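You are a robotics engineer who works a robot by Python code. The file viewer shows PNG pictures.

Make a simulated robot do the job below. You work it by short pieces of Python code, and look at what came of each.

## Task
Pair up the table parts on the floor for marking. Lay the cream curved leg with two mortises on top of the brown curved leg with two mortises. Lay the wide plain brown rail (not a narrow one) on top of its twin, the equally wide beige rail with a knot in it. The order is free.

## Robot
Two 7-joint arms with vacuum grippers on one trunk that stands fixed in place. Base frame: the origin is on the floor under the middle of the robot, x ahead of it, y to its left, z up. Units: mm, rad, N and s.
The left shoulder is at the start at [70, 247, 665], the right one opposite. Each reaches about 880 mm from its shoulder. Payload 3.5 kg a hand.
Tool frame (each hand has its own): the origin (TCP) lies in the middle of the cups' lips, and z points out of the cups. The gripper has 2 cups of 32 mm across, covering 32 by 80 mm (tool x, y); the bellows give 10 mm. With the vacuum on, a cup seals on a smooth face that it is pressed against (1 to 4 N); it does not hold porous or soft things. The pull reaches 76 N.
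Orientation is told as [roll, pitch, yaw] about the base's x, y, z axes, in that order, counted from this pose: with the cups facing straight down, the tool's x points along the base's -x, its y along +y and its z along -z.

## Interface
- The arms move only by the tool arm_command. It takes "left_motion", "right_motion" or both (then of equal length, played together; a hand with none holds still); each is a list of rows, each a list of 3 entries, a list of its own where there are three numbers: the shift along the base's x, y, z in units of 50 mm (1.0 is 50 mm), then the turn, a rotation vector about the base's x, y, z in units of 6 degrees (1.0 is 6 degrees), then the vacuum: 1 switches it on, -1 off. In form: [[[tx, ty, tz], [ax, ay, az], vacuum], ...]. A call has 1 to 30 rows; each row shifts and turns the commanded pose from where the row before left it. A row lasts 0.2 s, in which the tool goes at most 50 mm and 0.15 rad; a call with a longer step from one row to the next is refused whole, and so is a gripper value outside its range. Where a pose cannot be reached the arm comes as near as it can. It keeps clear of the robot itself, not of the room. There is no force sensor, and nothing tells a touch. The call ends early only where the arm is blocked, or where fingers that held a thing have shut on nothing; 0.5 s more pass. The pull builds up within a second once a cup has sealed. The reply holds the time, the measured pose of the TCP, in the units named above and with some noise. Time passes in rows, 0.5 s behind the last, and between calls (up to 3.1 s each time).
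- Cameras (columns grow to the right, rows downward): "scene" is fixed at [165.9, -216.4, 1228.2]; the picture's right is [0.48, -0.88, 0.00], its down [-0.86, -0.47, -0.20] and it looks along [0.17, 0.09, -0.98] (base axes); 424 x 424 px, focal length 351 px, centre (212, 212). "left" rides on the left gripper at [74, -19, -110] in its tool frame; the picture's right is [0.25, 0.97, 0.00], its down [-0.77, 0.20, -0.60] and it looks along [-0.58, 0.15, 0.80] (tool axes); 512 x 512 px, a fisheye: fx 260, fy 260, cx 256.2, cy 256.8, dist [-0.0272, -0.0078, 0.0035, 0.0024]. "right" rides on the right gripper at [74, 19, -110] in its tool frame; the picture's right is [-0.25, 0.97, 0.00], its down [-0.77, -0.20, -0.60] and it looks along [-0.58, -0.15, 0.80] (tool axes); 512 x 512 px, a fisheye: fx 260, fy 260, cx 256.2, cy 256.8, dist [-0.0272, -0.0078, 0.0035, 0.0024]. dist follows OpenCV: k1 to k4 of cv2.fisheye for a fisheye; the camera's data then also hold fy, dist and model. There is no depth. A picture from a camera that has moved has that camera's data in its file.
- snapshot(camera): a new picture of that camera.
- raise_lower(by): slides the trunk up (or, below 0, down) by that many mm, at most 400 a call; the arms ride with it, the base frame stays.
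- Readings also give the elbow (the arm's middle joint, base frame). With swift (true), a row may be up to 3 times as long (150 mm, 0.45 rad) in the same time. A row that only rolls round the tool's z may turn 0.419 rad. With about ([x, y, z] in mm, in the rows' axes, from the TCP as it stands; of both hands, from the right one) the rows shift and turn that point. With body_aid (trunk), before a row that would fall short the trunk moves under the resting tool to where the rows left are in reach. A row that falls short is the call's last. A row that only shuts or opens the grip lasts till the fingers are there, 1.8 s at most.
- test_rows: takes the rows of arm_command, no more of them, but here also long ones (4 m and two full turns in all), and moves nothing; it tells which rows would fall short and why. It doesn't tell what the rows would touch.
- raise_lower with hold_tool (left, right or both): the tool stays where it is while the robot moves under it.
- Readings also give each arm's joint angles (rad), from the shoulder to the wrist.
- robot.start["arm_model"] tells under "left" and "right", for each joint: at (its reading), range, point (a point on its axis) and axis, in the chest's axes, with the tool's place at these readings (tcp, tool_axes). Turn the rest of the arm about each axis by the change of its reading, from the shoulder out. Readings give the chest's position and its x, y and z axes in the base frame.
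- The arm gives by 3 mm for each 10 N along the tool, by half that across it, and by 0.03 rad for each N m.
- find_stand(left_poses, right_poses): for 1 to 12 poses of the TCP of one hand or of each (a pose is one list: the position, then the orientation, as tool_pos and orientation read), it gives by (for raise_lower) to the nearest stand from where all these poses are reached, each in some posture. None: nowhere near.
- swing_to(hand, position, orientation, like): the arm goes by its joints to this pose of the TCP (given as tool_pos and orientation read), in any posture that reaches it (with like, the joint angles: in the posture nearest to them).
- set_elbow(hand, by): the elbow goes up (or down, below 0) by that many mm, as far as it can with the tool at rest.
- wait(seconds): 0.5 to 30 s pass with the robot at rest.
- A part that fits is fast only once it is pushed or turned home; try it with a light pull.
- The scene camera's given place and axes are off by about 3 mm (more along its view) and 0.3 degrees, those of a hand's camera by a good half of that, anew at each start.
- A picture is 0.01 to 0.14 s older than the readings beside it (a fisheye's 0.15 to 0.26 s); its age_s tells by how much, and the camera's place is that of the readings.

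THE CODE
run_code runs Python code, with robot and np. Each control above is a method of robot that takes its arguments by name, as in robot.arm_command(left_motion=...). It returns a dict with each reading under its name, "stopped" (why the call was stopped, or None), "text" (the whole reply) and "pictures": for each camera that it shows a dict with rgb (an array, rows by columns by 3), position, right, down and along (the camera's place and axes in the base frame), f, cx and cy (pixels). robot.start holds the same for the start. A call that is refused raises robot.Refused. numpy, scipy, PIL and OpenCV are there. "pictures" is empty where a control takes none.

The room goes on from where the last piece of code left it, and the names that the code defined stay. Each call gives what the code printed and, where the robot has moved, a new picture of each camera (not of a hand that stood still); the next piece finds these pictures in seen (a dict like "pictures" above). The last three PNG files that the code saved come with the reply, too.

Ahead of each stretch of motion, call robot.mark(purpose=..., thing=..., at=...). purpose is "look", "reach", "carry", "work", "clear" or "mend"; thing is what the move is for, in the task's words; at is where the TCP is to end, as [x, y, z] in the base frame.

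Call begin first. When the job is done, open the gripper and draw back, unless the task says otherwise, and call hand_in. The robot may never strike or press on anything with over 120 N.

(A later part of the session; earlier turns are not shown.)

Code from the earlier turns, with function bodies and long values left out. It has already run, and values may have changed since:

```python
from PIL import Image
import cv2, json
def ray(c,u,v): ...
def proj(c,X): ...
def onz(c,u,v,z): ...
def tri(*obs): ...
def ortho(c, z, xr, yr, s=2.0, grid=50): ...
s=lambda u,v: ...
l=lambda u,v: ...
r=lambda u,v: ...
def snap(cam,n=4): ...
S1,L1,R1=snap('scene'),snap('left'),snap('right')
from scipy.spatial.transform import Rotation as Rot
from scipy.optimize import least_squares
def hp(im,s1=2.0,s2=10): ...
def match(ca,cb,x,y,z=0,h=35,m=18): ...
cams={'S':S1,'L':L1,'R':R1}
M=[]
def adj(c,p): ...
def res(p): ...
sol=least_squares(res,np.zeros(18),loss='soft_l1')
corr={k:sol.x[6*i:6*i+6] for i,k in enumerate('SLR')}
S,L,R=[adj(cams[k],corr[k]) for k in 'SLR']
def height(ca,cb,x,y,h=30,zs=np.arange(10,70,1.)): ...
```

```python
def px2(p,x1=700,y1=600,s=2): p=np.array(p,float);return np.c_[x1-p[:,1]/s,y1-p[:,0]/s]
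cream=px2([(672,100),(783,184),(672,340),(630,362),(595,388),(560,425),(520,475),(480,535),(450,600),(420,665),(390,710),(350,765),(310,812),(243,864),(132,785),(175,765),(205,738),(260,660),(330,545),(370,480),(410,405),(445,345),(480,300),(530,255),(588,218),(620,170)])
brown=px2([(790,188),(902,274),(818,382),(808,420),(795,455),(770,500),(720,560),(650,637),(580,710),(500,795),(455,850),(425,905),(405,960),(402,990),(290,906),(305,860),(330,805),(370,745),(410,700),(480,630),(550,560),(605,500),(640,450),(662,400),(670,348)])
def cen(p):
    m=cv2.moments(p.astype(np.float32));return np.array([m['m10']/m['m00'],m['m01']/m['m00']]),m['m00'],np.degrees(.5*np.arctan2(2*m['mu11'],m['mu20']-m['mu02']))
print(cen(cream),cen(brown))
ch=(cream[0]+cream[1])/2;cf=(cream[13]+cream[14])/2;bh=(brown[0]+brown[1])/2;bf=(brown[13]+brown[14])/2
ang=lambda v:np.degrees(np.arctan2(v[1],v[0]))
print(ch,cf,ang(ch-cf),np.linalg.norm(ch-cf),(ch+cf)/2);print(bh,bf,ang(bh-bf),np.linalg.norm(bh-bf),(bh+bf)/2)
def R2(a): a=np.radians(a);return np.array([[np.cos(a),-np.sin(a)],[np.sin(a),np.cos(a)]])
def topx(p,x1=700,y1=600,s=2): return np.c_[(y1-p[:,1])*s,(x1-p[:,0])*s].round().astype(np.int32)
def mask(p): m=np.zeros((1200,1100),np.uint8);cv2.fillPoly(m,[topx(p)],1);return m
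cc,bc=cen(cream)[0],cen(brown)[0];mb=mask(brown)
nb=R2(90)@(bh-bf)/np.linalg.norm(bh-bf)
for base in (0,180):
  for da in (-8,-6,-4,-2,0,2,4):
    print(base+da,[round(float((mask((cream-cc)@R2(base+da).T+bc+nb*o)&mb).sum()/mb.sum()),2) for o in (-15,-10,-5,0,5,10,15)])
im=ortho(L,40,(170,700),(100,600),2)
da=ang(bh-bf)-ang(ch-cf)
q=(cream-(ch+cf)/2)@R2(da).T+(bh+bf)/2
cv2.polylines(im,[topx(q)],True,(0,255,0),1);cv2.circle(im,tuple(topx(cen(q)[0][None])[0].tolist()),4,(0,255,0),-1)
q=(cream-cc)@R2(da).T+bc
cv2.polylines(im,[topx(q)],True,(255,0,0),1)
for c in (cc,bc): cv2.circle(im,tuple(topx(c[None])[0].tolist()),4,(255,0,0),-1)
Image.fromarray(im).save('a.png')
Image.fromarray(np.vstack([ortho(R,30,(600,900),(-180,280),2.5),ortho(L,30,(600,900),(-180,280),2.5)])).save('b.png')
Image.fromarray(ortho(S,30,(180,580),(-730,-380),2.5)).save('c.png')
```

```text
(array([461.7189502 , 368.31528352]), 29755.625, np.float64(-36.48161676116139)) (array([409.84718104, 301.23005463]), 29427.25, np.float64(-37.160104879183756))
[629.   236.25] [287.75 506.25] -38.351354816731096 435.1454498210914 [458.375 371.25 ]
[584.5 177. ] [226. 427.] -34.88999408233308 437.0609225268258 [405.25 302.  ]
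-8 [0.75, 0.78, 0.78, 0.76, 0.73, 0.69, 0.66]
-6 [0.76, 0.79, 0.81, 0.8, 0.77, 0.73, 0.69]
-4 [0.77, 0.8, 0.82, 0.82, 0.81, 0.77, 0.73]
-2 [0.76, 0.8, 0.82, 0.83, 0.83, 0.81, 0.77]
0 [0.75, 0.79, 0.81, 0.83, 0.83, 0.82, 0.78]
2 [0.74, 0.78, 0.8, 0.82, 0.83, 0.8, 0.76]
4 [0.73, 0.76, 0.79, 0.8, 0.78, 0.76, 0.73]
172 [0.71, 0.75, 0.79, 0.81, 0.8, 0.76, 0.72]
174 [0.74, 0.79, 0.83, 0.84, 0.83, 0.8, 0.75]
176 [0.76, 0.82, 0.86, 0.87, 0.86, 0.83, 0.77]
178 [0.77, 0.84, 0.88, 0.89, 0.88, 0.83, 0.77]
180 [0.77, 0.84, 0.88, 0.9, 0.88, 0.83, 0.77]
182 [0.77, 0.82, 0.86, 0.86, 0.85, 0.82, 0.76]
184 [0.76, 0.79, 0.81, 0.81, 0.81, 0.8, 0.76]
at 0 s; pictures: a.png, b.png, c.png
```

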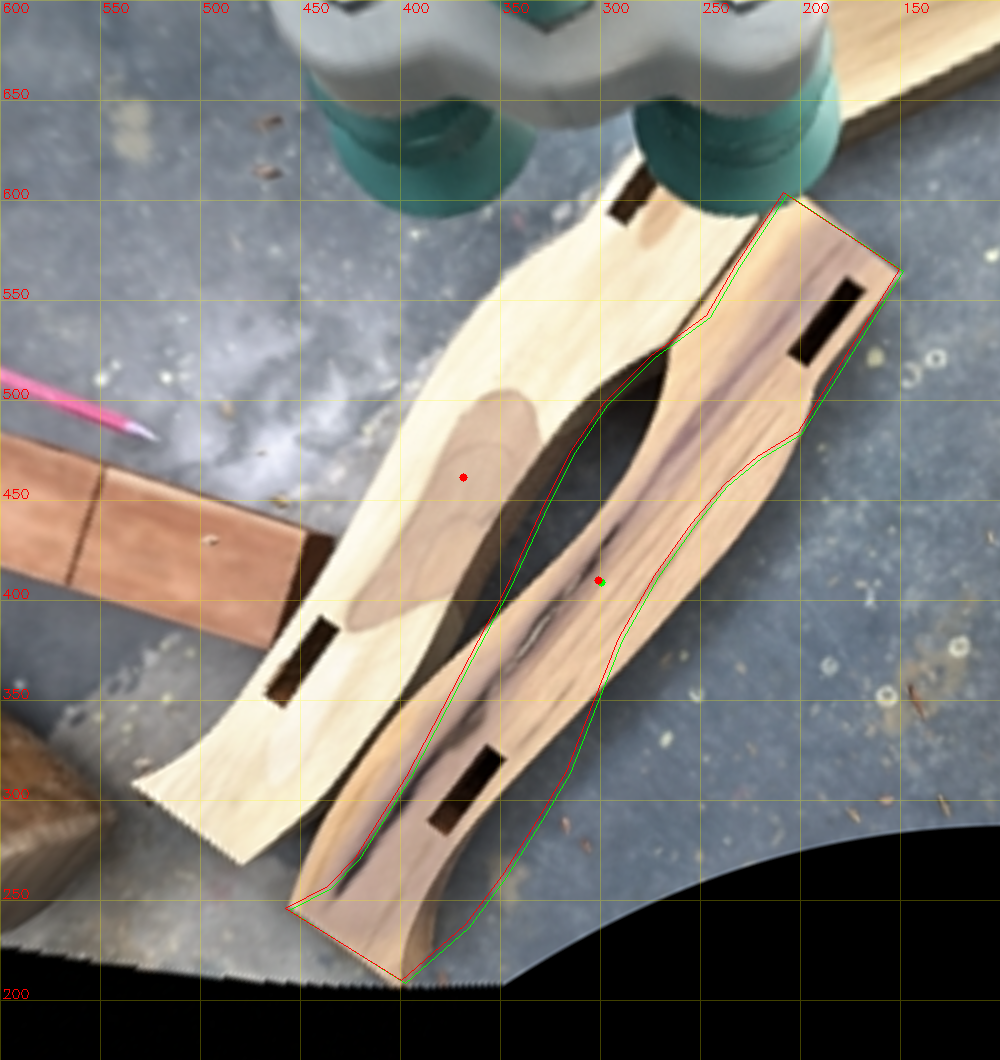

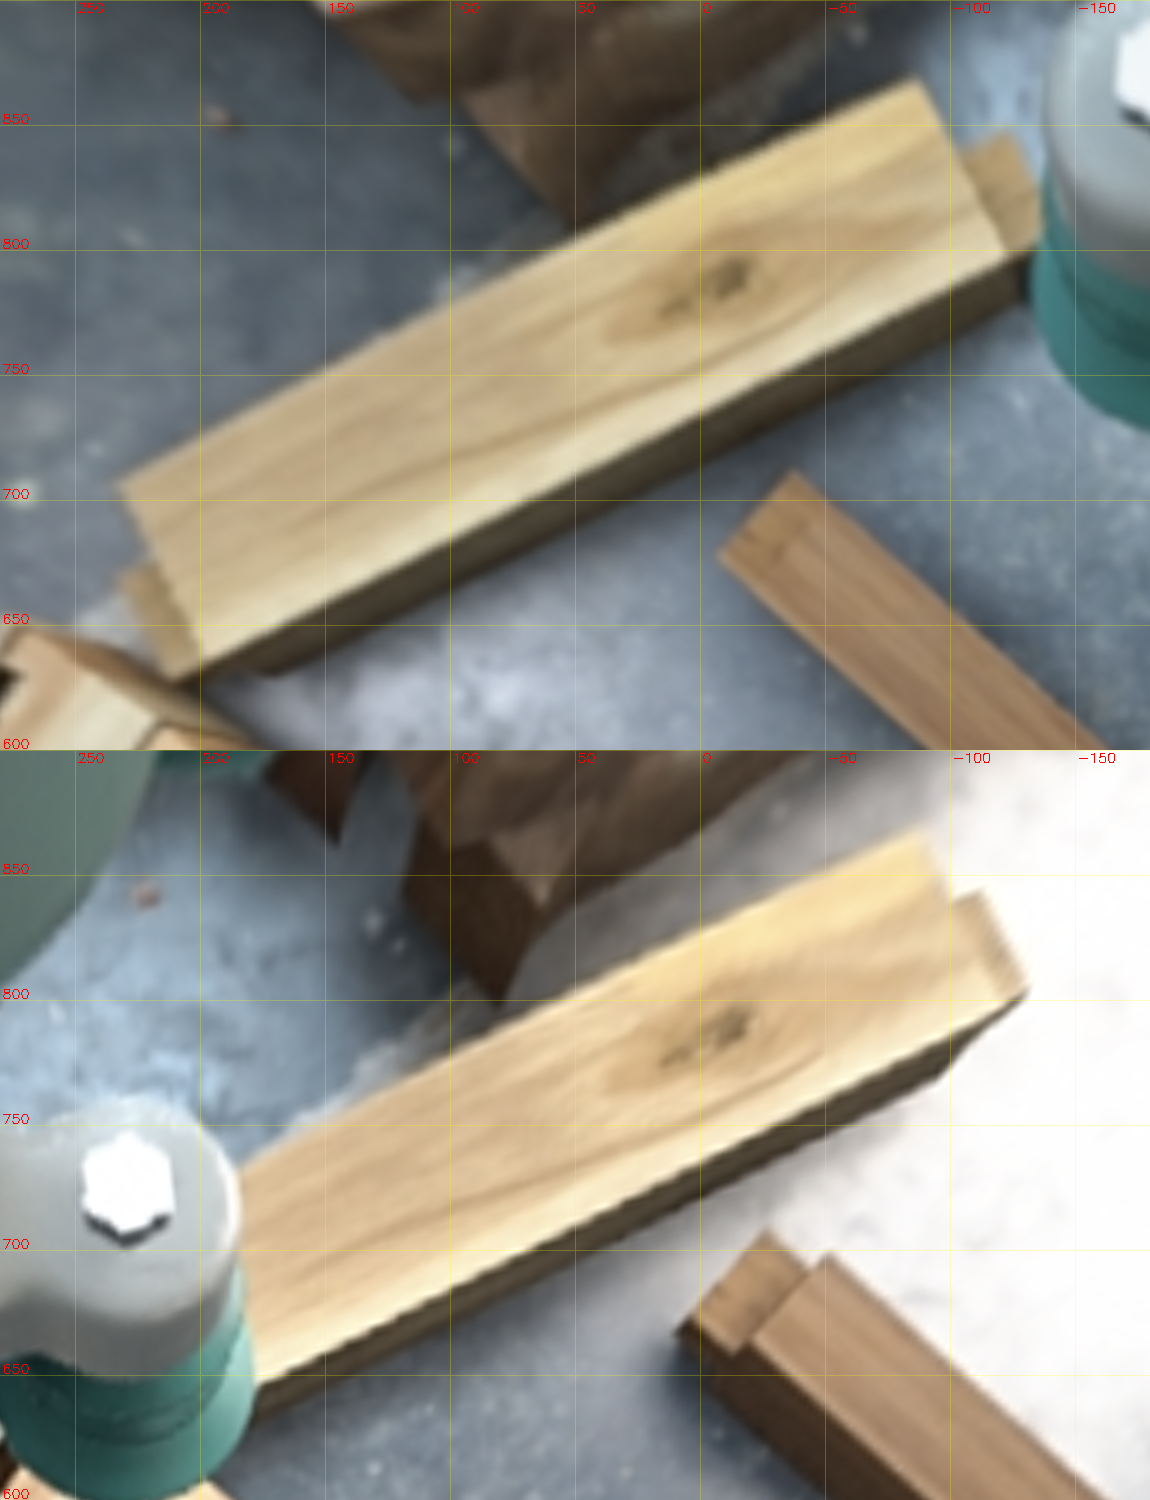

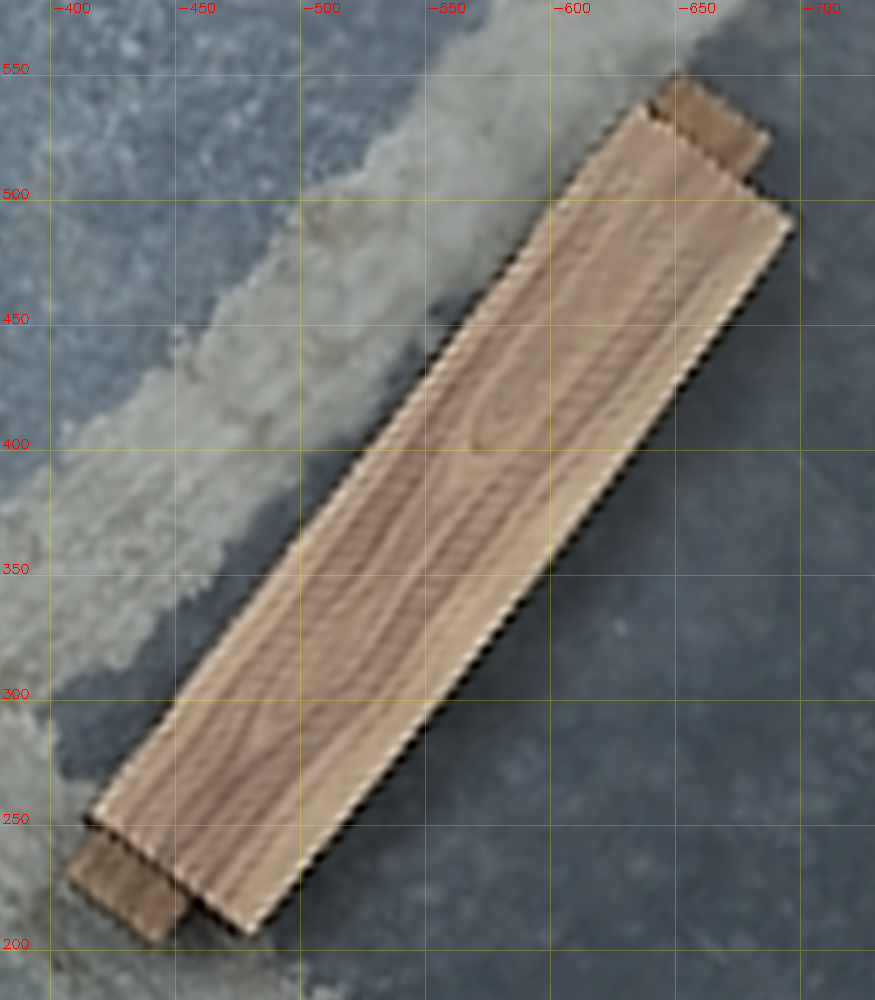

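```python
rad=np.radians
Bc=np.array([751.5,55.6]);Bd=np.array([np.cos(rad(117.2)),np.sin(rad(117.2))]);Bn=R2(90)@Bd
Wc=np.array([372.1,-557.5]);Wd=np.array([np.cos(rad(142.5)),np.sin(rad(142.5))]);Wn=R2(90)@Wd
print(Bn)
def fs(hand,p,yaw):
    try:
        o=robot.find_stand(**{hand+'_poses':[[float(a) for a in p]+[0,0,float(rad(yaw))]]});return o['text']
    except robot.Refused as e: return 'REF '+str(e)
print(fs('right',[*Wc,28],52.5));print(fs('right',[*Wc,28],-127.5))
print(fs('left',[*cc,38],57));print(fs('left',[*bc,78],60))
for t in (-140,0,140): print('right',t,fs('right',[*(Bc+t*Bd+20*Bn),58],27.2))
for w in (0,15):
  for t in (0,40,60,80,100,120,135): print('left',t,w,fs('left',[*(Bc+t*Bd+w*Bn),58],27.2))
print('left pick',fs('left',[*(Wc+135*Wd),28],52.5),fs('left',[*(Wc+135*Wd),28],-127.5))
```

```text
[-0.88941637 -0.45709793]
by: -100.0
by: -100.0
by: -100.0
by: 0.0
right -140 by: None
right 0 by: None
right 140 by: None
left 0 0 by: None
left 40 0 by: None
left 60 0 by: None
left 80 0 by: None
left 100 0 by: None
left 120 0 by: None
left 135 0 by: None
left 0 15 by: None
left 40 15 by: None
left 60 15 by: None
left 80 15 by: None
left 100 15 by: None
left 120 15 by: None
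left 135 15 by: None
left pick by: None by: None
at 0 s; pictures: scene
```

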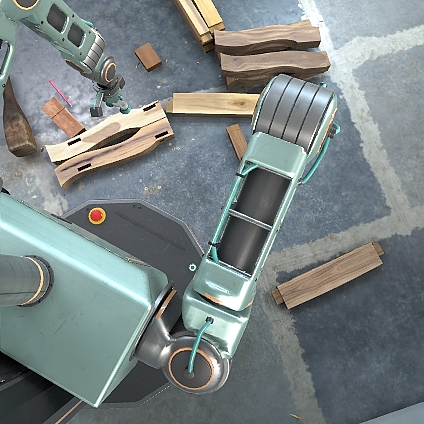

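```python
AM=robot.start['arm_model']
def fk(hand,q,cz,full=False):
    m=AM[hand];Rr=np.eye(3);t=np.zeros(3);pts=[]
    for i in range(7):
        p=np.array(m['point'][i]);a=np.array(m['axis'][i]);a=a/np.linalg.norm(a)
        pts.append(Rr@p+t)
        Q=Rot.from_rotvec(a*(q[i]-m['at'][i])).as_matrix()
        t=Rr@(p-Q@p)+t;Rr=Rr@Q
    o=np.array([-.5,-.3,cz])
    X=Rr@np.array(m['tcp'])+t+o;A=Rr@np.array(m['tool_axes']).T
    return (X,A,np.array(pts)+o) if full else (X,A)
D0=np.diag([-1.,1,-1])
def toolR(rpy): return Rot.from_euler('xyz',rpy).as_matrix()@D0
def ik(hand,p,Rt,cz,q0=None):
    m=AM[hand];lo,hi=np.array(m['range']).T
    q0=np.array(m['at'] if q0 is None else q0)
    def f(q):
        X,A=fk(hand,q,cz);return np.r_[X-p,300*Rot.from_matrix(A@Rt.T).as_rotvec(),.3*(q-q0)]
    s_=least_squares(f,np.clip(q0,lo+1e-3,hi-1e-3),bounds=(lo,hi))
    return s_.x,np.linalg.norm(s_.fun[:3]),np.linalg.norm(s_.fun[3:6])/300
for cz in (565,504):
  for hand,t,w in [('right',0,0),('right',0,20),('left',0,0),('left',60,0),('left',80,0),('left',100,0),('left',120,0),('left',135,0),('left',100,15),('left',135,15)]:
    q,e,er=ik(hand,np.r_[Bc+t*Bd+w*Bn,58],toolR([0,0,rad(27.2)]),cz)
    print(cz,hand,t,w,q.round(2),round(e,1),round(er,3))
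for t in (0,80,120,135):
    tgt=np.r_[Bc+t*Bd,58]
    print(t,robot.test_rows(left_motion=[[((tgt-robot.start['left_tool_pos'])/50).tolist(),[0,0,27.2/6],-1]])['text'])
tgt=np.r_[Bc,58]
print(robot.test_rows(right_motion=[[((tgt-robot.start['right_tool_pos'])/50).tolist(),[0,0,27.2/6],-1]])['text'])
```

```text
565 right 0 0 [ 1.21 -0.39 -0.14  0.18  0.   -0.9  -0.06] 90.4 0.16
565 right 0 20 [ 1.2  -0.39 -0.15  0.18  0.   -0.92 -0.06] 76.0 0.136
565 left 0 0 [ 1.21 -0.26 -0.1   0.18 -0.   -0.93  0.75] 63.2 0.114
565 left 60 0 [ 1.2  -0.19 -0.07  0.18 -0.   -0.96  0.68] 35.5 0.065
565 left 80 0 [ 1.2  -0.17 -0.07  0.18 -0.   -0.97  0.66] 27.0 0.05
565 left 100 0 [ 1.19 -0.15 -0.06  0.18 -0.   -0.98  0.63] 18.7 0.035
565 left 120 0 [ 1.19 -0.12 -0.05  0.18 -0.   -0.99  0.61] 10.7 0.02
565 left 135 0 [ 1.18 -0.11 -0.04  0.18 -0.   -1.    0.59] 5.0 0.009
565 left 100 15 [ 1.19 -0.16 -0.06  0.18 -0.   -0.99  0.65] 10.5 0.02
565 left 135 15 [ 1.28 -0.12  0.03  0.4   0.11 -0.88  0.5 ] 0.0 0.0
504 right 0 0 [ 1.29 -0.4  -0.11  0.18 -0.   -1.   -0.05] 71.7 0.135
504 right 0 20 [ 1.28 -0.4  -0.11  0.18  0.   -1.02 -0.06] 57.4 0.109
504 left 0 0 [ 1.29 -0.26 -0.07  0.18 -0.   -1.04  0.75] 44.5 0.085
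504 left 60 0 [ 1.28 -0.2  -0.06  0.18 -0.   -1.08  0.68] 16.8 0.033
504 left 80 0 [ 1.28 -0.18 -0.05  0.18 -0.   -1.09  0.66] 8.2 0.016
504 left 100 0 [ 1.3  -0.15 -0.03  0.23  0.03 -1.07  0.61] 0.0 0.0
504 left 120 0 [ 1.44 -0.13  0.07  0.53  0.14 -0.91  0.48] 0.0 0.0
504 left 135 0 [ 1.49 -0.1   0.1   0.64  0.16 -0.85  0.44] 0.0 0.0
504 left 100 15 [ 1.44 -0.16  0.08  0.53  0.16 -0.91  0.5 ] 0.0 0.0
504 left 135 15 [ 1.54 -0.1   0.13  0.76  0.19 -0.77  0.44] 0.0 0.0
0 left hand would fall short: row 1 (row 1: the arm is stretched; short by 137.0 mm and 0.157 rad; no clear posture reaches the last pose from here; with body_aid the robot looks for a place from which the rows are in reach)
80 left hand would fall short: row 1 (row 1: the arm is stretched; short by 89.0 mm and 0.105 rad; no clear posture reaches the last pose from here; with body_aid the robot looks for a place from which the rows are in reach)
120 left hand would fall short: row 1 (row 1: the arm is stretched; short by 68.0 mm and 0.105 rad; the last pose is in reach with the trunk moved by -150.0 mm; with body_aid the robot looks for a place from which the rows are in reach)
135 left hand would fall short: row 1 (row 1: the arm is stretched; short by 60.0 mm and 0.087 rad; the last pose is in reach with the trunk moved by -150.0 mm; with body_aid the robot looks for a place from which the rows are in reach)
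right hand would fall short: row 1 (row 1: the arm is stretched; short by 198.0 mm and 0.227 rad; no clear posture reaches the last pose from here; with body_aid the robot looks for a place from which the rows are in reach)
at 0 s; pictures: scene
```

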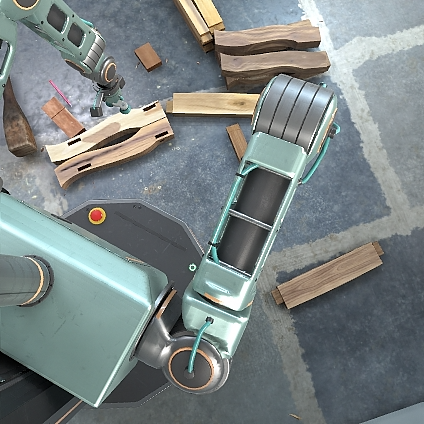

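```python
def pd(poly,p): return cv2.pointPolygonTest(poly.astype(np.float32),(float(p[0]),float(p[1])),True)
for yaw in (55,58,61):
    d=R2(yaw)@np.array([0,1.]);n=R2(-90)@d
    print(yaw,[(o,round(pd(cream,cc+n*o+24*d),1),round(pd(cream,cc+n*o-24*d),1)) for o in (0,4,6,8,10)])
for p,a in ((cream,-35.4),(brown,-37.6)):
    q=(p-cen(p)[0])@R2(a);print(q.min(0),q.max(0),(q.min(0)+q.max(0))/2)
print('narrow h',height(L,R,650,-85,22),height(S,R,660,-60,18))
narrow=np.array([onz(R,u/2.5-.5,v/2.5-.5,25)[:2] for u,v in [(447,124),(983,412),(950,460),(418,187)]]);print(narrow)
def rect(c,a,l=200,w=40): return np.array([[l,w],[l,-w],[-l,-w],[-l,w]])@R2(a).T+c
def dense(p): return np.vstack([np.linspace(p[i],p[(i+1)%len(p)],25) for i in range(len(p))])
def gap(a,b): return min(-pd(b,x) for x in dense(a))
top=(cream-cc)@R2(-1.5).T+bc
out=[]
for a in (60,65,70,75,80,90):
  for x in range(390,500,10):
    for y in range(-90,10,10):
        rc=rect([x,y],a);g=(gap(rc,narrow),min(gap(rc,brown),gap(rc,top)),np.linalg.norm(dense(rc),axis=1).min()-295)
        out.append((round(min(g)),a,x,y,np.round(g).tolist()))
out.sort(reverse=True);print(out[:12])
```

```text
55 [(0, 24.1, 23.2), (4, 28.0, 27.1), (6, 30.0, 29.1), (8, 29.5, 31.1), (10, 27.6, 33.1)]
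58 [(0, 22.8, 24.4), (4, 26.8, 28.4), (6, 28.8, 30.4), (8, 30.8, 32.4), (10, 28.8, 31.8)]
61 [(0, 21.6, 25.6), (4, 25.6, 29.6), (6, 27.5, 31.6), (8, 29.5, 32.6), (10, 30.0, 30.6)]
[-221.7336326   -45.53202176] [213.90099684  45.71808346] [-3.91631788  0.09303085]
[-222.84412351  -47.5244017 ] [214.22382394  43.43961821] [-4.31014979 -2.04239174]
narrow h (np.float64(10.0), np.float64(0.4)) (np.float64(30.0), np.float64(0.84))
[[ 410.26210477 -305.79691414]
 [ 679.71050639   -4.78406086]
 [ 713.55049831  -34.09401937]
 [ 444.77909906 -335.36596224]]
[(65, 60, 410, -90, [68.0, 68.0, 65.0]), (61, 65, 400, -80, [65.0, 62.0, 61.0]), (61, 65, 400, -90, [61.0, 71.0, 66.0]), (60, 60, 420, -90, [60.0, 63.0, 74.0]), (59, 60, 410, -80, [73.0, 59.0, 60.0]), (57, 70, 390, -80, [57.0, 68.0, 59.0]), (56, 65, 410, -80, [56.0, 57.0, 70.0]), (56, 65, 390, -90, [70.0, 75.0, 56.0]), (56, 60, 400, -90, [77.0, 73.0, 56.0]), (55, 70, 390, -70, [61.0, 60.0, 55.0]), (54, 60, 420, -80, [64.0, 54.0, 69.0]), (53, 75, 390, -60, [53.0, 55.0, 57.0])]
at 0 s; pictures: none, as the robot has not moved
```

```python
last=dict(robot.start)
def upd(o):
    global last
    last={**last,**o};return o
def pose(h): return np.array(last[h+'_tool_pos'],float),np.array(last[h+'_orientation'],float)
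from scipy.interpolate import PchipInterpolator
def plan(h,wps,vmax=38,rmax=7.0,v_end=7,v0=12,acc=12):
    """wps: [x,y,z,yaw_deg(,roll_deg,pitch_deg about base axes)] -> smooth poses"""
    p,o=pose(h);R0=Rot.from_euler('xyz',o)
    tilt=np.degrees((R0*Rot.from_euler('z',o[2]).inv()).as_rotvec()[:2])
    W=np.array([[*p,np.degrees(o[2]),*tilt]]+[list(w)+[0]*(6-len(w)) for w in wps],float)
    def seg(A):
        d=np.diff(A,axis=0);return np.maximum(np.linalg.norm(d[:,:3],axis=1),np.linalg.norm(d[:,3:],axis=1)*vmax/rmax)
    u=np.r_[0,np.cumsum(seg(W))];F=PchipInterpolator(u,W)(np.linspace(0,u[-1],1500))
    s_=np.r_[0,np.cumsum(seg(F))]
    for n in range(1,200):
        i=np.arange(n);v=np.minimum(vmax,np.minimum(v0+acc*i,v_end+acc*.7*(n-1-i)))
        if v.sum()>=s_[-1]:break
    ss=np.r_[0,np.cumsum(v)]*s_[-1]/v.sum()
    return np.array([np.interp(ss,s_,F[:,k]) for k in range(6)]).T
def PR(w): return Rot.from_rotvec(np.radians([w[4],w[5],0]))*Rot.from_euler('z',rad(w[3]))
def rows(T,vac):
    n=len(T)-1;vac=[vac]*n if np.isscalar(vac) else vac
    return [[((T[i+1,:3]-T[i,:3])/50).tolist(),(np.degrees((PR(T[i+1])*PR(T[i]).inv()).as_rotvec())/6).tolist(),vac[i]] for i in range(n)]
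def go(h,T,vac):
    o=upd(robot.arm_command(**{h+'_motion':rows(T,vac)}));print(o['stopped']);print(o['text']);return o
def test(h,T): print(len(T)-1,robot.test_rows(**{h+'_motion':rows(T,-1)})['text'])
gL=cc+R2(58)@np.array([6.,0]);print(gL)
for hand,p,y in [('right',[410,-75,22],-25),('left',[446,30,22],-25),('right',[*Wc,22],-127.5),('left',[*gL,33],58),('left',[415,306,150],56)]:
    q,e,er=ik(hand,np.array(p,float),toolR([0,0,rad(y)]),505);print(hand,p,q.round(2),round(e,1))
robot.mark(purpose='reach',thing='cream curved leg with two mortises',at=[float(gL[0]),float(gL[1]),35.])
o=upd(robot.raise_lower(by=-160));print(o['text'])
T=plan('left',[[*gL,75,58],[*gL,35,58]]);print(T.round(1));test('left',T)
for t,w in [(90,12),(100,10),(110,12)]:
    test('left',plan('left',[[446,30,100,-25],[446,30,22,-25],[446,30,100,-25],[*(Bc+t*Bd+w*Bn),100,27.2],[*(Bc+t*Bd+w*Bn),48,27.2]],vmax=48,rmax=8))
test('right',plan('right',[[*Wc,70,-127.5],[*Wc,24,-127.5]]))
```

```text
[464.89846578 373.4035721 ]
right [410, -75, 22] [ 1.78 -0.37  0.19  1.79  0.11  0.02  0.84] 0.0
left [446, 30, 22] [ 1.75 -0.4   0.24  1.61  0.17 -0.13 -0.02] 0.0
right [np.float64(372.1), np.float64(-557.5), 22] [ 1.83  0.82 -0.14  1.61  0.05 -0.14  1.39] 0.0
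left [np.float64(464.8984657838911), np.float64(373.4035721017623), 33] [ 1.8   0.37  0.02  1.7   0.1  -0.08  0.64] 0.0
left [415, 306, 150] [ 2.16  0.21 -0.04  2.14  0.08 -0.01  0.79] 0.0
time_s: 2.6
left_tool_pos: [479.8, 259.3, 124.4]
left_orientation: [0.0, -0.001, 0.001]
left_joint angles: [2.04, 0.026, -0.017, 1.899, -0.003, -0.141, -0.031]
left_elbow: [403.2, 256.4, 639.3]
right_tool_pos: [588.8, -233.1, 165.3]
right_orientation: [0.002, 0.0, -0.001]
right_joint angles: [2.019, -0.106, -0.117, 1.532, -0.171, -0.483, 0.124]
right_elbow: [405.7, -212.9, 632.7]
trunk travel left (down, up): [-1.0, 839.0]
chest position: [0.5, 0.4, 504.9]
chest axes: [[1.0, 0.0, -0.0004], [0.0, 1.0, 0.0], [0.0004, 0.0, 1.0]]
[[ 4.798e+02  2.593e+02  1.244e+02  1.000e-01  0.000e+00 -1.000e-01]
 [ 4.793e+02  2.635e+02  1.244e+02  2.200e+00  0.000e+00 -1.000e-01]
 [ 4.782e+02  2.718e+02  1.242e+02  6.400e+00  0.000e+00 -1.000e-01]
 [ 4.765e+02  2.843e+02  1.237e+02  1.270e+01  0.000e+00 -0.000e+00]
 [ 4.748e+02  2.974e+02  1.228e+02  1.940e+01  0.000e+00 -0.000e+00]
 [ 4.731e+02  3.106e+02  1.212e+02  2.610e+01  0.000e+00 -0.000e+00]
 [ 4.714e+02  3.238e+02  1.187e+02  3.280e+01  0.000e+00 -0.000e+00]
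 [ 4.697e+02  3.370e+02  1.152e+02  3.950e+01  0.000e+00 -0.000e+00]
 [ 4.679e+02  3.501e+02  1.097e+02  4.620e+01  0.000e+00 -0.000e+00]
 [ 4.662e+02  3.633e+02  1.002e+02  5.290e+01  0.000e+00 -0.000e+00]
 [ 4.649e+02  3.732e+02  7.910e+01  5.790e+01  0.000e+00 -0.000e+00]
 [ 4.649e+02  3.734e+02  5.640e+01  5.800e+01  0.000e+00  0.000e+00]
 [ 4.649e+02  3.734e+02  4.170e+01  5.800e+01  0.000e+00  0.000e+00]
 [ 4.649e+02  3.734e+02  3.500e+01  5.800e+01  0.000e+00  0.000e+00]]
13 every row is in reach
20 every row is in reach
20 every row is in reach
20 every row is in reach
23 every row is in reach
at 3 s; pictures: scene, right, left
```

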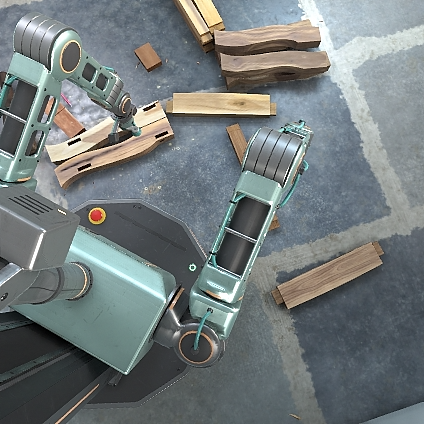

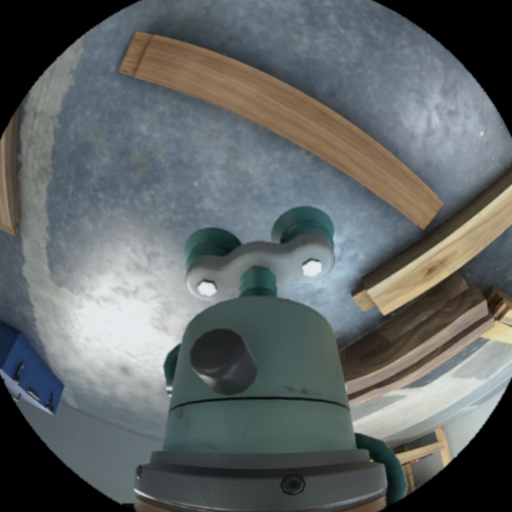

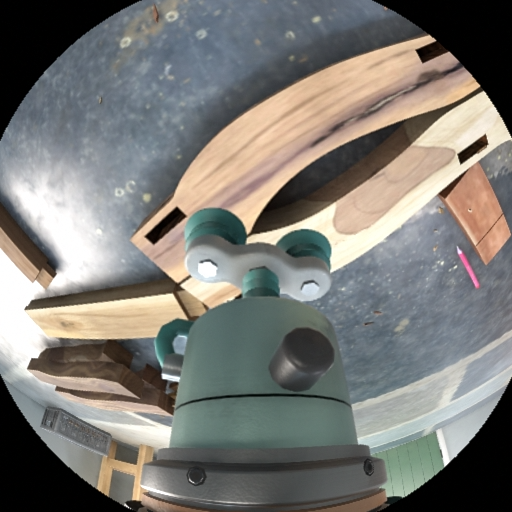

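```python
S2=adj(snap('scene'),corr['S']);L2=snap('left',2);R2c=snap('right',2)
T=plan('left',[[*gL,75,58],[*gL,35,58]]);n=len(T)-1
o=go('left',T,[-1]*(n-2)+[1,1])
```

```text
None
time_s: 5.6
left_tool_pos: [465.6, 373.9, 39.5]
left_orientation: [0.0, 0.0, 1.012]
left_joint angles: [1.817, 0.353, -0.016, 1.712, 0.068, -0.091, 0.656]
left_elbow: [401.7, 372.5, 558.4]
right_tool_pos: [588.6, -233.1, 165.2]
right_orientation: [0.004, -0.001, -0.001]
right_joint angles: [2.018, -0.106, -0.117, 1.531, -0.171, -0.483, 0.124]
right_elbow: [403.6, -216.0, 629.8]
left joints allow a turn about the tool's z of: [4.189, -2.793]
trunk travel left (down, up): [-1.0, 839.0]
chest position: [-0.9, -0.7, 505.9]
chest axes: [[1.0, 0.0001, 0.001], [-0.0001, 1.0, 0.0011], [-0.001, -0.0011, 1.0]]
at 6 s; pictures: scene, left
```

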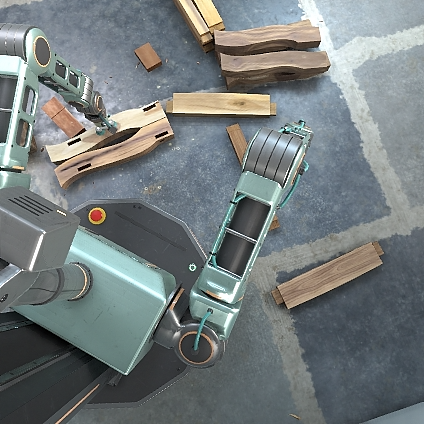

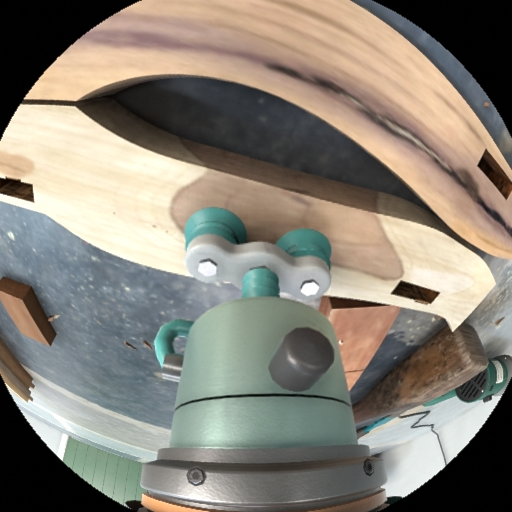

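```python
gp,go_=pose('left')
da=-1.8
tgtc=bc+R2(-37.6)@np.array([-.3,-1.0])
pL=tgtc+R2(da)@(gp[:2]-cc);print(pL)
robot.mark(purpose='carry',thing='cream curved leg with two mortises',at=[float(pL[0]),float(pL[1]),80.])
Lg=snap('left',2)
T=plan('left',[[gp[0],gp[1],110,58]],v0=6,acc=9,v_end=14);print(T.round(1))
o=go('left',T,1)
```

```text
[413.05390391 306.08086257]
[[465.6 373.9  39.5  58.    0.    0. ]
 [465.6 373.9  44.8  58.    0.    0. ]
 [465.6 373.9  58.2  58.    0.    0. ]
 [465.6 373.9  79.5  58.    0.    0. ]
 [465.6 373.9  97.6  58.    0.    0. ]
 [465.6 373.9 110.   58.    0.    0. ]]
None
time_s: 7.0
left_tool_pos: [465.2, 374.3, 103.9]
left_orientation: [0.004, 0.0, 1.009]
left_joint angles: [2.009, 0.353, -0.052, 1.847, 0.101, -0.138, 0.654]
left_elbow: [387.5, 368.6, 620.1]
right_tool_pos: [588.8, -233.1, 165.0]
right_orientation: [0.002, 0.0, -0.001]
right_joint angles: [2.019, -0.106, -0.117, 1.532, -0.171, -0.483, 0.124]
right_elbow: [403.6, -216.0, 629.8]
left joints allow a turn about the tool's z of: [4.014, -2.618]
trunk travel left (down, up): [-1.0, 839.0]
chest position: [-0.2, 0.1, 505.7]
chest axes: [[1.0, 0.0, -0.0006], [0.0, 1.0, -0.0002], [0.0006, 0.0002, 1.0]]
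at 7 s; pictures: scene, left
```

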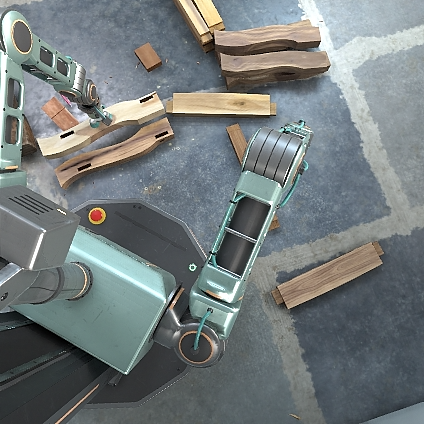

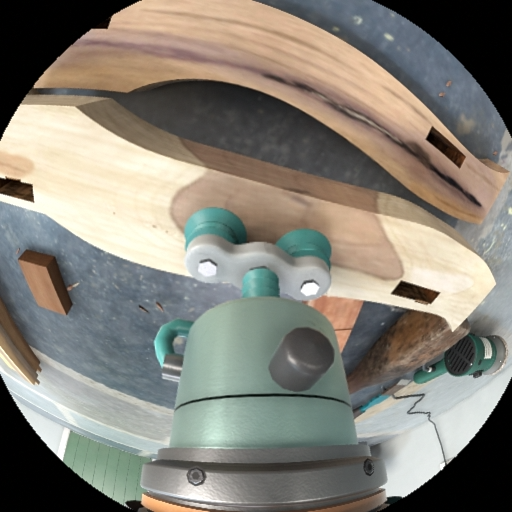

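```python
yw=58+da
T=plan('left',[[*pL,93,yw],[*pL,77,yw]],v0=9,acc=8,v_end=4,vmax=28);print(T.round(1))
o=go('left',T,1)
Sx=adj(snap('scene'),corr['S'])
im=ortho(Sx,80,(170,700),(100,600),2);cv2.polylines(im,[topx(brown)],True,(255,0,0),1)
cv2.polylines(im,[topx((cream-cc)@R2(da).T+tgtc)],True,(0,255,0),1);Image.fromarray(im).save('a.png')
```

```text
[[4.652e+02 3.743e+02 1.039e+02 5.780e+01 1.000e-01 2.000e-01]
 [4.607e+02 3.684e+02 1.039e+02 5.770e+01 1.000e-01 2.000e-01]
 [4.522e+02 3.573e+02 1.037e+02 5.740e+01 1.000e-01 1.000e-01]
 [4.397e+02 3.409e+02 1.030e+02 5.700e+01 1.000e-01 1.000e-01]
 [4.265e+02 3.237e+02 1.013e+02 5.660e+01 0.000e+00 1.000e-01]
 [4.164e+02 3.104e+02 9.780e+01 5.630e+01 0.000e+00 0.000e+00]
 [4.131e+02 3.061e+02 8.820e+01 5.620e+01 0.000e+00 0.000e+00]
 [4.131e+02 3.061e+02 8.030e+01 5.620e+01 0.000e+00 0.000e+00]
 [4.131e+02 3.061e+02 7.700e+01 5.620e+01 0.000e+00 0.000e+00]]
None
time_s: 8.8
left_tool_pos: [412.6, 307.0, 80.3]
left_orientation: [0.0, 0.0, 0.984]
left_joint angles: [1.946, 0.265, 0.038, 2.018, 0.131, 0.08, 0.761]
left_elbow: [401.3, 339.5, 605.5]
right_tool_pos: [588.7, -233.1, 165.2]
right_orientation: [0.002, 0.0, -0.001]
right_joint angles: [2.018, -0.106, -0.117, 1.531, -0.171, -0.483, 0.124]
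right_elbow: [403.6, -216.0, 629.8]
left joints allow a turn about the tool's z of: [4.014, -2.443]
trunk travel left (down, up): [-1.0, 839.0]
chest position: [-0.5, -0.2, 505.9]
chest axes: [[1.0, 0.0001, 0.0002], [-0.0001, 1.0, 0.0003], [-0.0002, -0.0003, 1.0]]
at 9 s; pictures: scene, left, a.png
```

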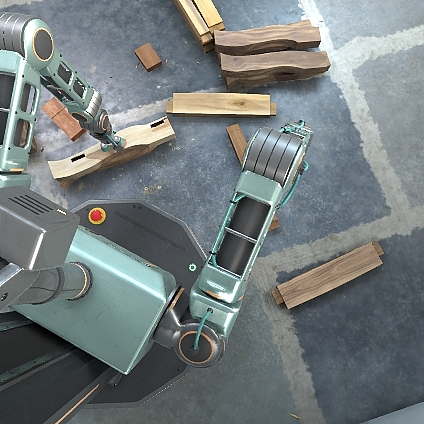

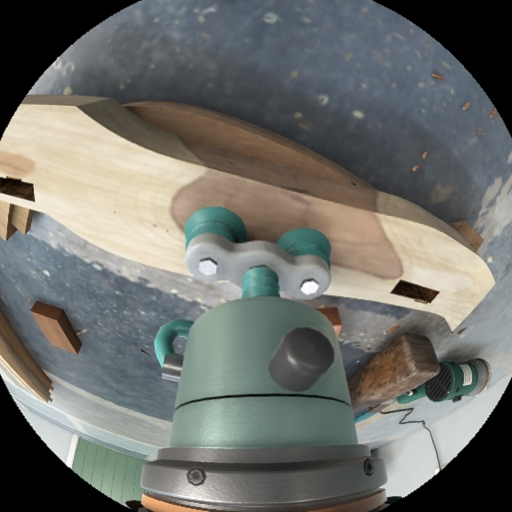

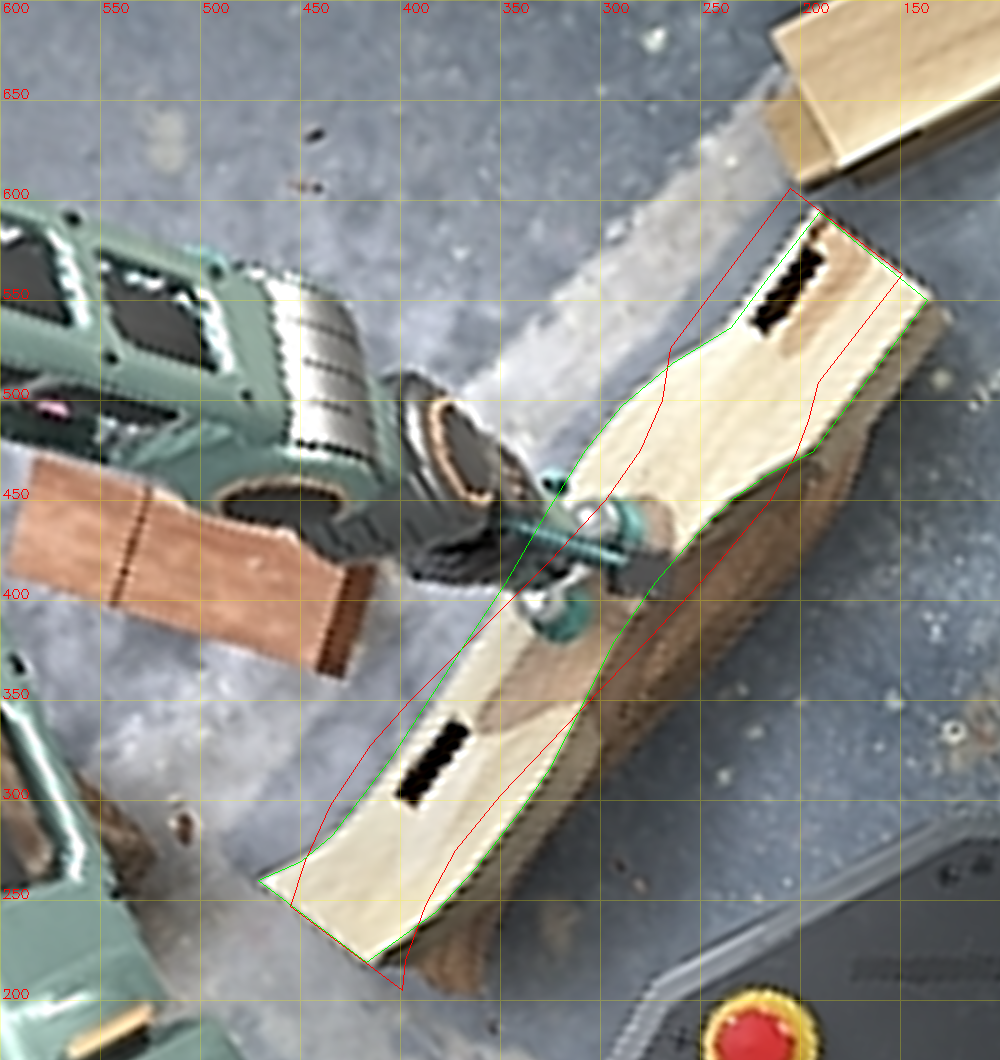

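```python
p,_=pose('left')
robot.mark(purpose='clear',thing='cream curved leg with two mortises',at=[425.,270.,160.])
T=plan('left',[[p[0],p[1],115,yw],[425,270,160,38]],v0=7,v_end=14)
T=np.vstack([T[:1]]*3+[T])
o=go('left',T,-1)
Tr=plan('right',[[Wc[0],Wc[1],70,-127.5],[Wc[0],Wc[1],27,-127.5]],vmax=44,rmax=8,v_end=5);print(Tr.round(1));test('right',Tr)
```

```text
None
time_s: 11.6
left_tool_pos: [424.4, 270.7, 158.6]
left_orientation: [-0.001, 0.007, 0.662]
left_joint angles: [2.164, 0.166, 0.066, 2.128, 0.145, -0.038, 0.555]
left_elbow: [379.6, 303.5, 677.9]
right_tool_pos: [588.8, -233.1, 165.0]
right_orientation: [0.002, 0.0, -0.001]
right_joint angles: [2.018, -0.106, -0.117, 1.531, -0.171, -0.483, 0.124]
right_elbow: [403.6, -216.0, 629.8]
left joints allow a turn about the tool's z of: [3.665, -2.618]
trunk travel left (down, up): [-1.0, 839.0]
chest position: [-0.3, 0.0, 505.7]
chest axes: [[1.0, 0.0, -0.0001], [0.0, 1.0, 0.0], [0.0001, 0.0, 1.0]]
[[ 5.888e+02 -2.331e+02  1.650e+02 -1.000e-01  1.000e-01 -0.000e+00]
 [ 5.853e+02 -2.384e+02  1.650e+02 -2.100e+00  1.000e-01 -0.000e+00]
 [ 5.782e+02 -2.490e+02  1.650e+02 -6.300e+00  1.000e-01 -0.000e+00]
 [ 5.676e+02 -2.648e+02  1.648e+02 -1.250e+01  1.000e-01 -0.000e+00]
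 [ 5.547e+02 -2.842e+02  1.645e+02 -2.010e+01  1.000e-01 -0.000e+00]
 [ 5.417e+02 -3.036e+02  1.640e+02 -2.770e+01  1.000e-01 -0.000e+00]
 [ 5.288e+02 -3.230e+02  1.633e+02 -3.540e+01  1.000e-01 -0.000e+00]
 [ 5.158e+02 -3.423e+02  1.623e+02 -4.300e+01  1.000e-01 -0.000e+00]
 [ 5.029e+02 -3.617e+02  1.611e+02 -5.060e+01  1.000e-01 -0.000e+00]
 [ 4.899e+02 -3.811e+02  1.595e+02 -5.820e+01  1.000e-01 -0.000e+00]
 [ 4.770e+02 -4.005e+02  1.576e+02 -6.580e+01  1.000e-01 -0.000e+00]
 [ 4.641e+02 -4.198e+02  1.551e+02 -7.340e+01  0.000e+00 -0.000e+00]
 [ 4.511e+02 -4.392e+02  1.521e+02 -8.100e+01  0.000e+00 -0.000e+00]
 [ 4.382e+02 -4.586e+02  1.482e+02 -8.870e+01  0.000e+00 -0.000e+00]
 [ 4.252e+02 -4.780e+02  1.434e+02 -9.630e+01  0.000e+00 -0.000e+00]
 [ 4.123e+02 -4.974e+02  1.371e+02 -1.039e+02  0.000e+00 -0.000e+00]
 [ 3.993e+02 -5.167e+02  1.284e+02 -1.115e+02  0.000e+00 -0.000e+00]
 [ 3.864e+02 -5.361e+02  1.154e+02 -1.191e+02  0.000e+00 -0.000e+00]
 [ 3.752e+02 -5.529e+02  9.310e+01 -1.257e+02  0.000e+00 -0.000e+00]
 [ 3.721e+02 -5.575e+02  6.530e+01 -1.275e+02  0.000e+00  0.000e+00]
 [ 3.721e+02 -5.575e+02  4.450e+01 -1.275e+02  0.000e+00  0.000e+00]
 [ 3.721e+02 -5.575e+02  3.180e+01 -1.275e+02  0.000e+00  0.000e+00]
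 [ 3.721e+02 -5.575e+02  2.700e+01 -1.275e+02  0.000e+00  0.000e+00]]
22 every row is in reach
at 12 s; pictures: scene, left
```

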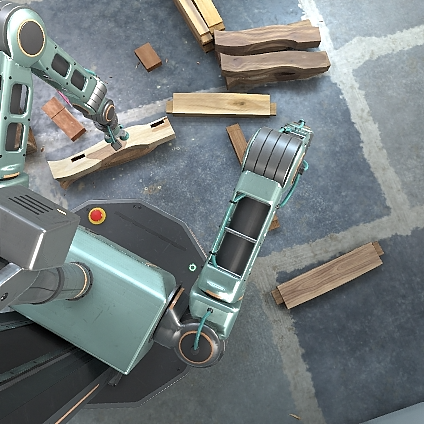

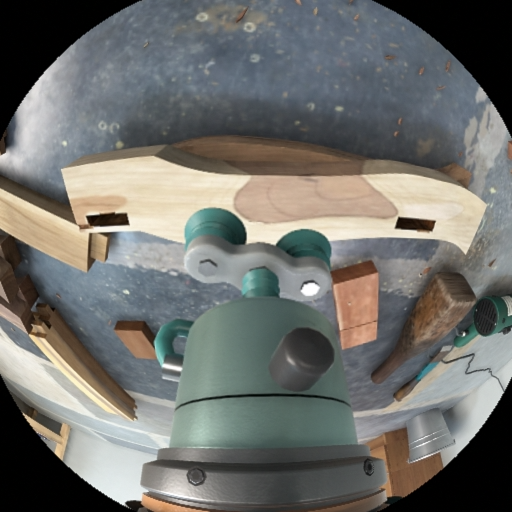

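```python
robot.mark(purpose='reach',thing='wide plain brown rail',at=[float(Wc[0]),float(Wc[1]),30.])
n=len(Tr)-1
o=go('right',Tr,[-1]*(n-2)+[1,1])
Ic=np.array([410.,-78]);Ia=65
Tc=plan('right',[[Wc[0]+2,Wc[1]+3,85,-127],[425,-360,130,-85],[Ic[0]+1,Ic[1]-5,105,Ia-90-1],[*Ic,60,Ia-90],[*Ic,31,Ia-90]],vmax=42,rmax=8,v0=7,acc=10,v_end=4)
print(Tc[:,:4].round(1));test('right',Tc)
for w in Tc:
    rc=rect(w[:2],w[3]+90);print(round(w[2]-30),np.round([gap(rc,narrow),gap(rc,top),np.linalg.norm(dense(rc),axis=1).min()-295]),end=' | ')
```

```text
None
time_s: 16.3
left_tool_pos: [424.3, 270.9, 158.3]
left_orientation: [-0.001, 0.005, 0.663]
left_joint angles: [2.164, 0.168, 0.065, 2.128, 0.143, -0.037, 0.557]
left_elbow: [379.6, 303.5, 677.9]
right_tool_pos: [373.4, -558.8, 29.6]
right_orientation: [-0.001, 0.002, -2.226]
right_joint angles: [1.854, 0.799, -0.176, 1.623, 0.026, -0.148, 1.41]
right_elbow: [314.0, -505.7, 544.5]
right joints allow a turn about the tool's z of: [1.92, -5.236]
trunk travel left (down, up): [-1.0, 839.0]
chest position: [-0.7, 0.6, 506.0]
chest axes: [[1.0, -0.0001, 0.0006], [0.0001, 1.0, -0.0013], [-0.0006, 0.0013, 1.0]]
[[ 373.4 -558.8   29.6 -127.5]
 [ 373.4 -558.7   36.5 -127.5]
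 [ 373.5 -558.1   53.2 -127.5]
 [ 373.9 -555.6   79.6 -127.1]
 [ 381.9 -531.8  103.2 -122.4]
 [ 394.5 -495.5  114.6 -114.6]
 [ 405.9 -459.5  121.6 -106.7]
 [ 415.7 -423.5  126.3  -98.8]
 [ 422.8 -387.5  129.2  -90.9]
 [ 425.  -351.   130.   -83.1]
 [ 424.3 -314.2  129.6  -75.2]
 [ 423.1 -277.4  128.8  -67.3]
 [ 421.5 -240.6  127.4  -59.4]
 [ 419.6 -203.7  125.5  -51.6]
 [ 417.5 -166.7  122.7  -43.7]
 [ 415.  -129.7  118.6  -35.8]
 [ 412.3  -95.1  111.4  -28.5]
 [ 410.4  -79.7   88.   -25.3]
 [ 410.   -78.    63.5  -25. ]
 [ 410.   -78.    45.8  -25. ]
 [ 410.   -78.    34.9  -25. ]
 [ 410.   -78.    31.   -25. ]]
21 every row is in reach
0 [181. 626. 176.] | 6 [181. 626. 176.] | 23 [180. 626. 175.] | 50 [179. 625. 173.] | 73 [160. 616. 161.] | 85 [127. 601. 145.] | 92 [ 90. 574. 133.] | 96 [ 52. 535. 123.] | 99 [ 13. 487. 115.] | 100 [-15. 430. 107.] | 100 [-19. 366.  99.] | 99 [-19. 304.  93.] | 97 [-22. 243.  89.] | 95 [-12. 186.  85.] | 93 [ 41. 135.  82.] | 89 [59. 97. 77.] | 81 [59. 71. 73.] | 58 [57. 57. 70.] | 33 [57. 55. 70.] | 16 [57. 55. 70.] | 5 [57. 55. 70.] | 1 [57. 55. 70.] |
at 16 s; pictures: scene, right
```

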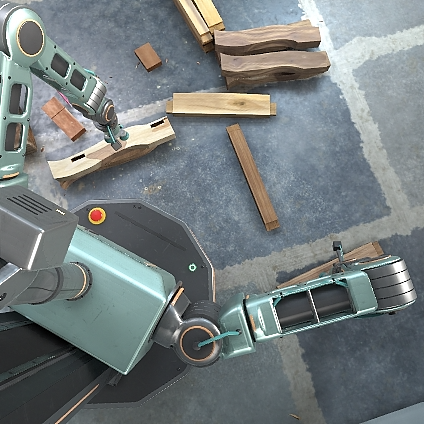

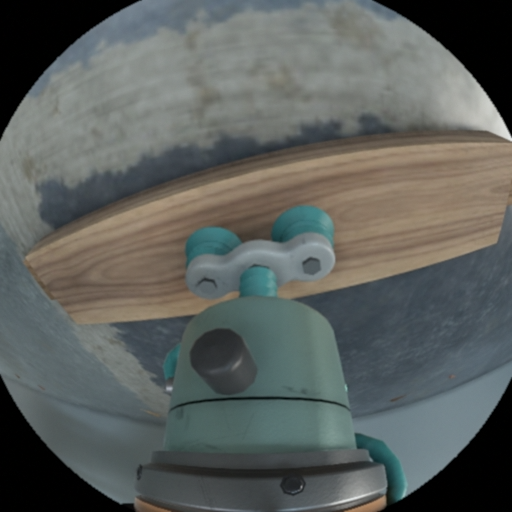

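```python
S3=adj(snap('scene'),corr['S'])
robot.mark(purpose='carry',thing='wide plain brown rail',at=[float(Ic[0]),float(Ic[1]),30.])
o=go('right',Tc[:4],1)
```

```text
None
time_s: 17.4
left_tool_pos: [424.5, 270.8, 158.5]
left_orientation: [0.0, 0.005, 0.663]
left_joint angles: [2.168, 0.168, 0.065, 2.129, 0.145, -0.04, 0.557]
left_elbow: [378.7, 303.3, 679.9]
right_tool_pos: [373.0, -554.9, 77.6]
right_orientation: [-0.006, -0.005, -2.218]
right_joint angles: [2.035, 0.766, -0.288, 1.735, 0.049, -0.169, 1.401]
right_elbow: [307.5, -497.8, 591.3]
right joints allow a turn about the tool's z of: [1.92, -5.061]
trunk travel left (down, up): [-1.0, 839.0]
chest position: [-0.2, -0.3, 505.2]
chest axes: [[1.0, 0.0001, -0.0006], [-0.0001, 1.0, 0.0005], [0.0006, -0.0005, 1.0]]
at 17 s; pictures: scene, right
```

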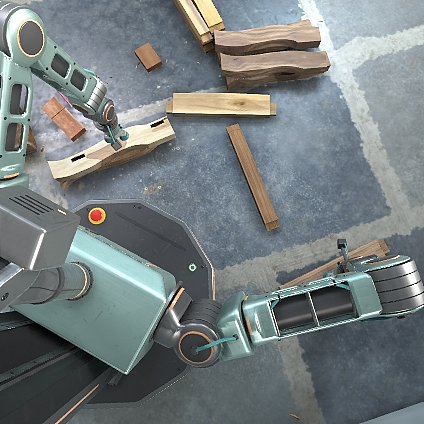

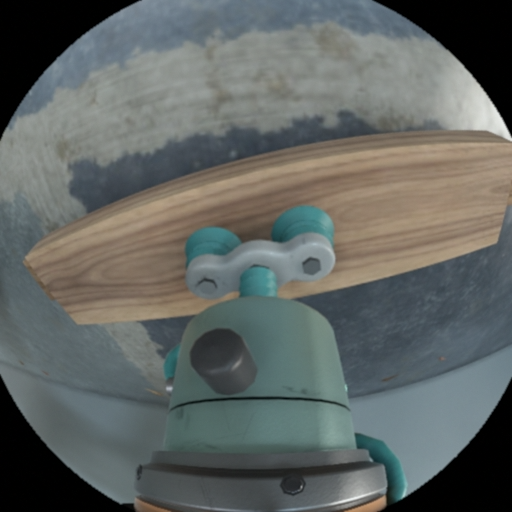

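```python
T=Tc[3:].copy();T[-2:,2]-=1
o=go('right',T,1)
```

```text
None
time_s: 21.4
left_tool_pos: [424.4, 270.8, 158.5]
left_orientation: [-0.001, 0.005, 0.663]
left_joint angles: [2.169, 0.168, 0.065, 2.131, 0.145, -0.04, 0.557]
left_elbow: [378.7, 303.3, 679.9]
right_tool_pos: [409.1, -77.3, 30.9]
right_orientation: [-0.004, -0.001, -0.433]
right_joint angles: [1.758, -0.202, 0.384, 1.808, 0.344, 0.04, 0.719]
right_elbow: [417.3, -165.2, 540.7]
right joints allow a turn about the tool's z of: [2.618, -3.84]
trunk travel left (down, up): [-1.0, 839.0]
chest position: [-0.6, 0.0, 504.7]
chest axes: [[1.0, -0.0001, 0.0004], [0.0001, 1.0, -0.0003], [-0.0004, 0.0003, 1.0]]
at 21 s; pictures: scene, right
```

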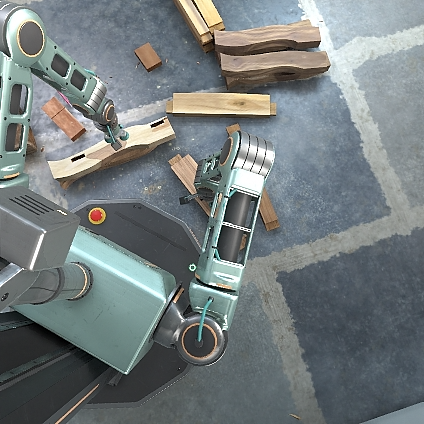

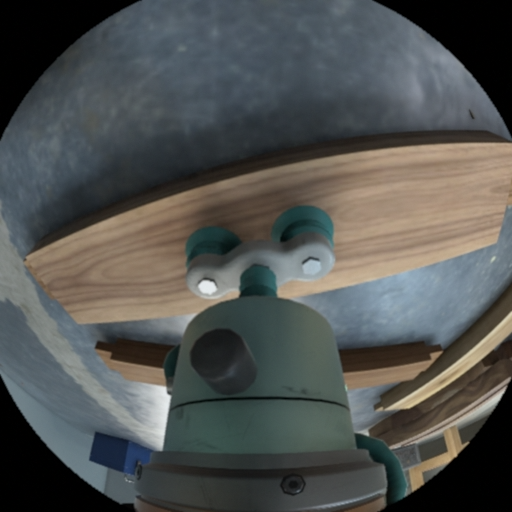

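```python
p,o_=pose('right')
robot.mark(purpose='clear',thing='wide plain brown rail',at=[450.,-360.,200.])
T=plan('right',[[p[0],p[1]-2,70,-25],[450,-360,200,-25]],v0=7,v_end=16,vmax=46)
T=np.vstack([T[:1]]*3+[T])
o=go('right',T,-1)
S4=adj(snap('scene'),corr['S'])
def hand_adj(c,k,h):
    # carry the start correction along with the tool
    Rn=Rot.from_euler('xyz',last[h+'_orientation']).as_matrix()
    return adj(c,np.r_[Rn@corr[k][:3],Rn@corr[k][3:]])
R4=hand_adj(snap('right',2),'R','right')
ims=[]
for c in (S4,R4):
    im=ortho(c,30,(260,560),(-320,160),2.5);cv2.polylines(im,[topx(rect(Ic,Ia,180),560,160,2.5)],True,(0,255,0),1);ims.append(im)
Image.fromarray(np.vstack(ims)).save('a.png')
im=ortho(S4,30,(600,900),(-180,280),2.5);cv2.polylines(im,[topx(rect(Bc,117.2,180),900,280,2.5)],True,(0,255,0),1);Image.fromarray(im).save('b.png')
```

```text
None
time_s: 25.3
left_tool_pos: [424.5, 270.8, 158.5]
left_orientation: [-0.001, 0.005, 0.663]
left_joint angles: [2.169, 0.168, 0.065, 2.131, 0.145, -0.04, 0.557]
left_elbow: [378.7, 303.3, 679.9]
right_tool_pos: [451.5, -361.0, 196.9]
right_orientation: [0.002, -0.001, -0.441]
right_joint angles: [2.297, 0.374, -0.04, 2.044, 0.216, -0.202, 0.084]
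right_elbow: [336.8, -377.7, 701.4]
right joints allow a turn about the tool's z of: [3.142, -3.316]
trunk travel left (down, up): [-1.0, 839.0]
chest position: [0.4, 0.2, 503.6]
chest axes: [[1.0, 0.0, -0.0001], [0.0, 1.0, 0.0], [0.0001, 0.0, 1.0]]
at 25 s; pictures: scene, right, a.png, b.png
```

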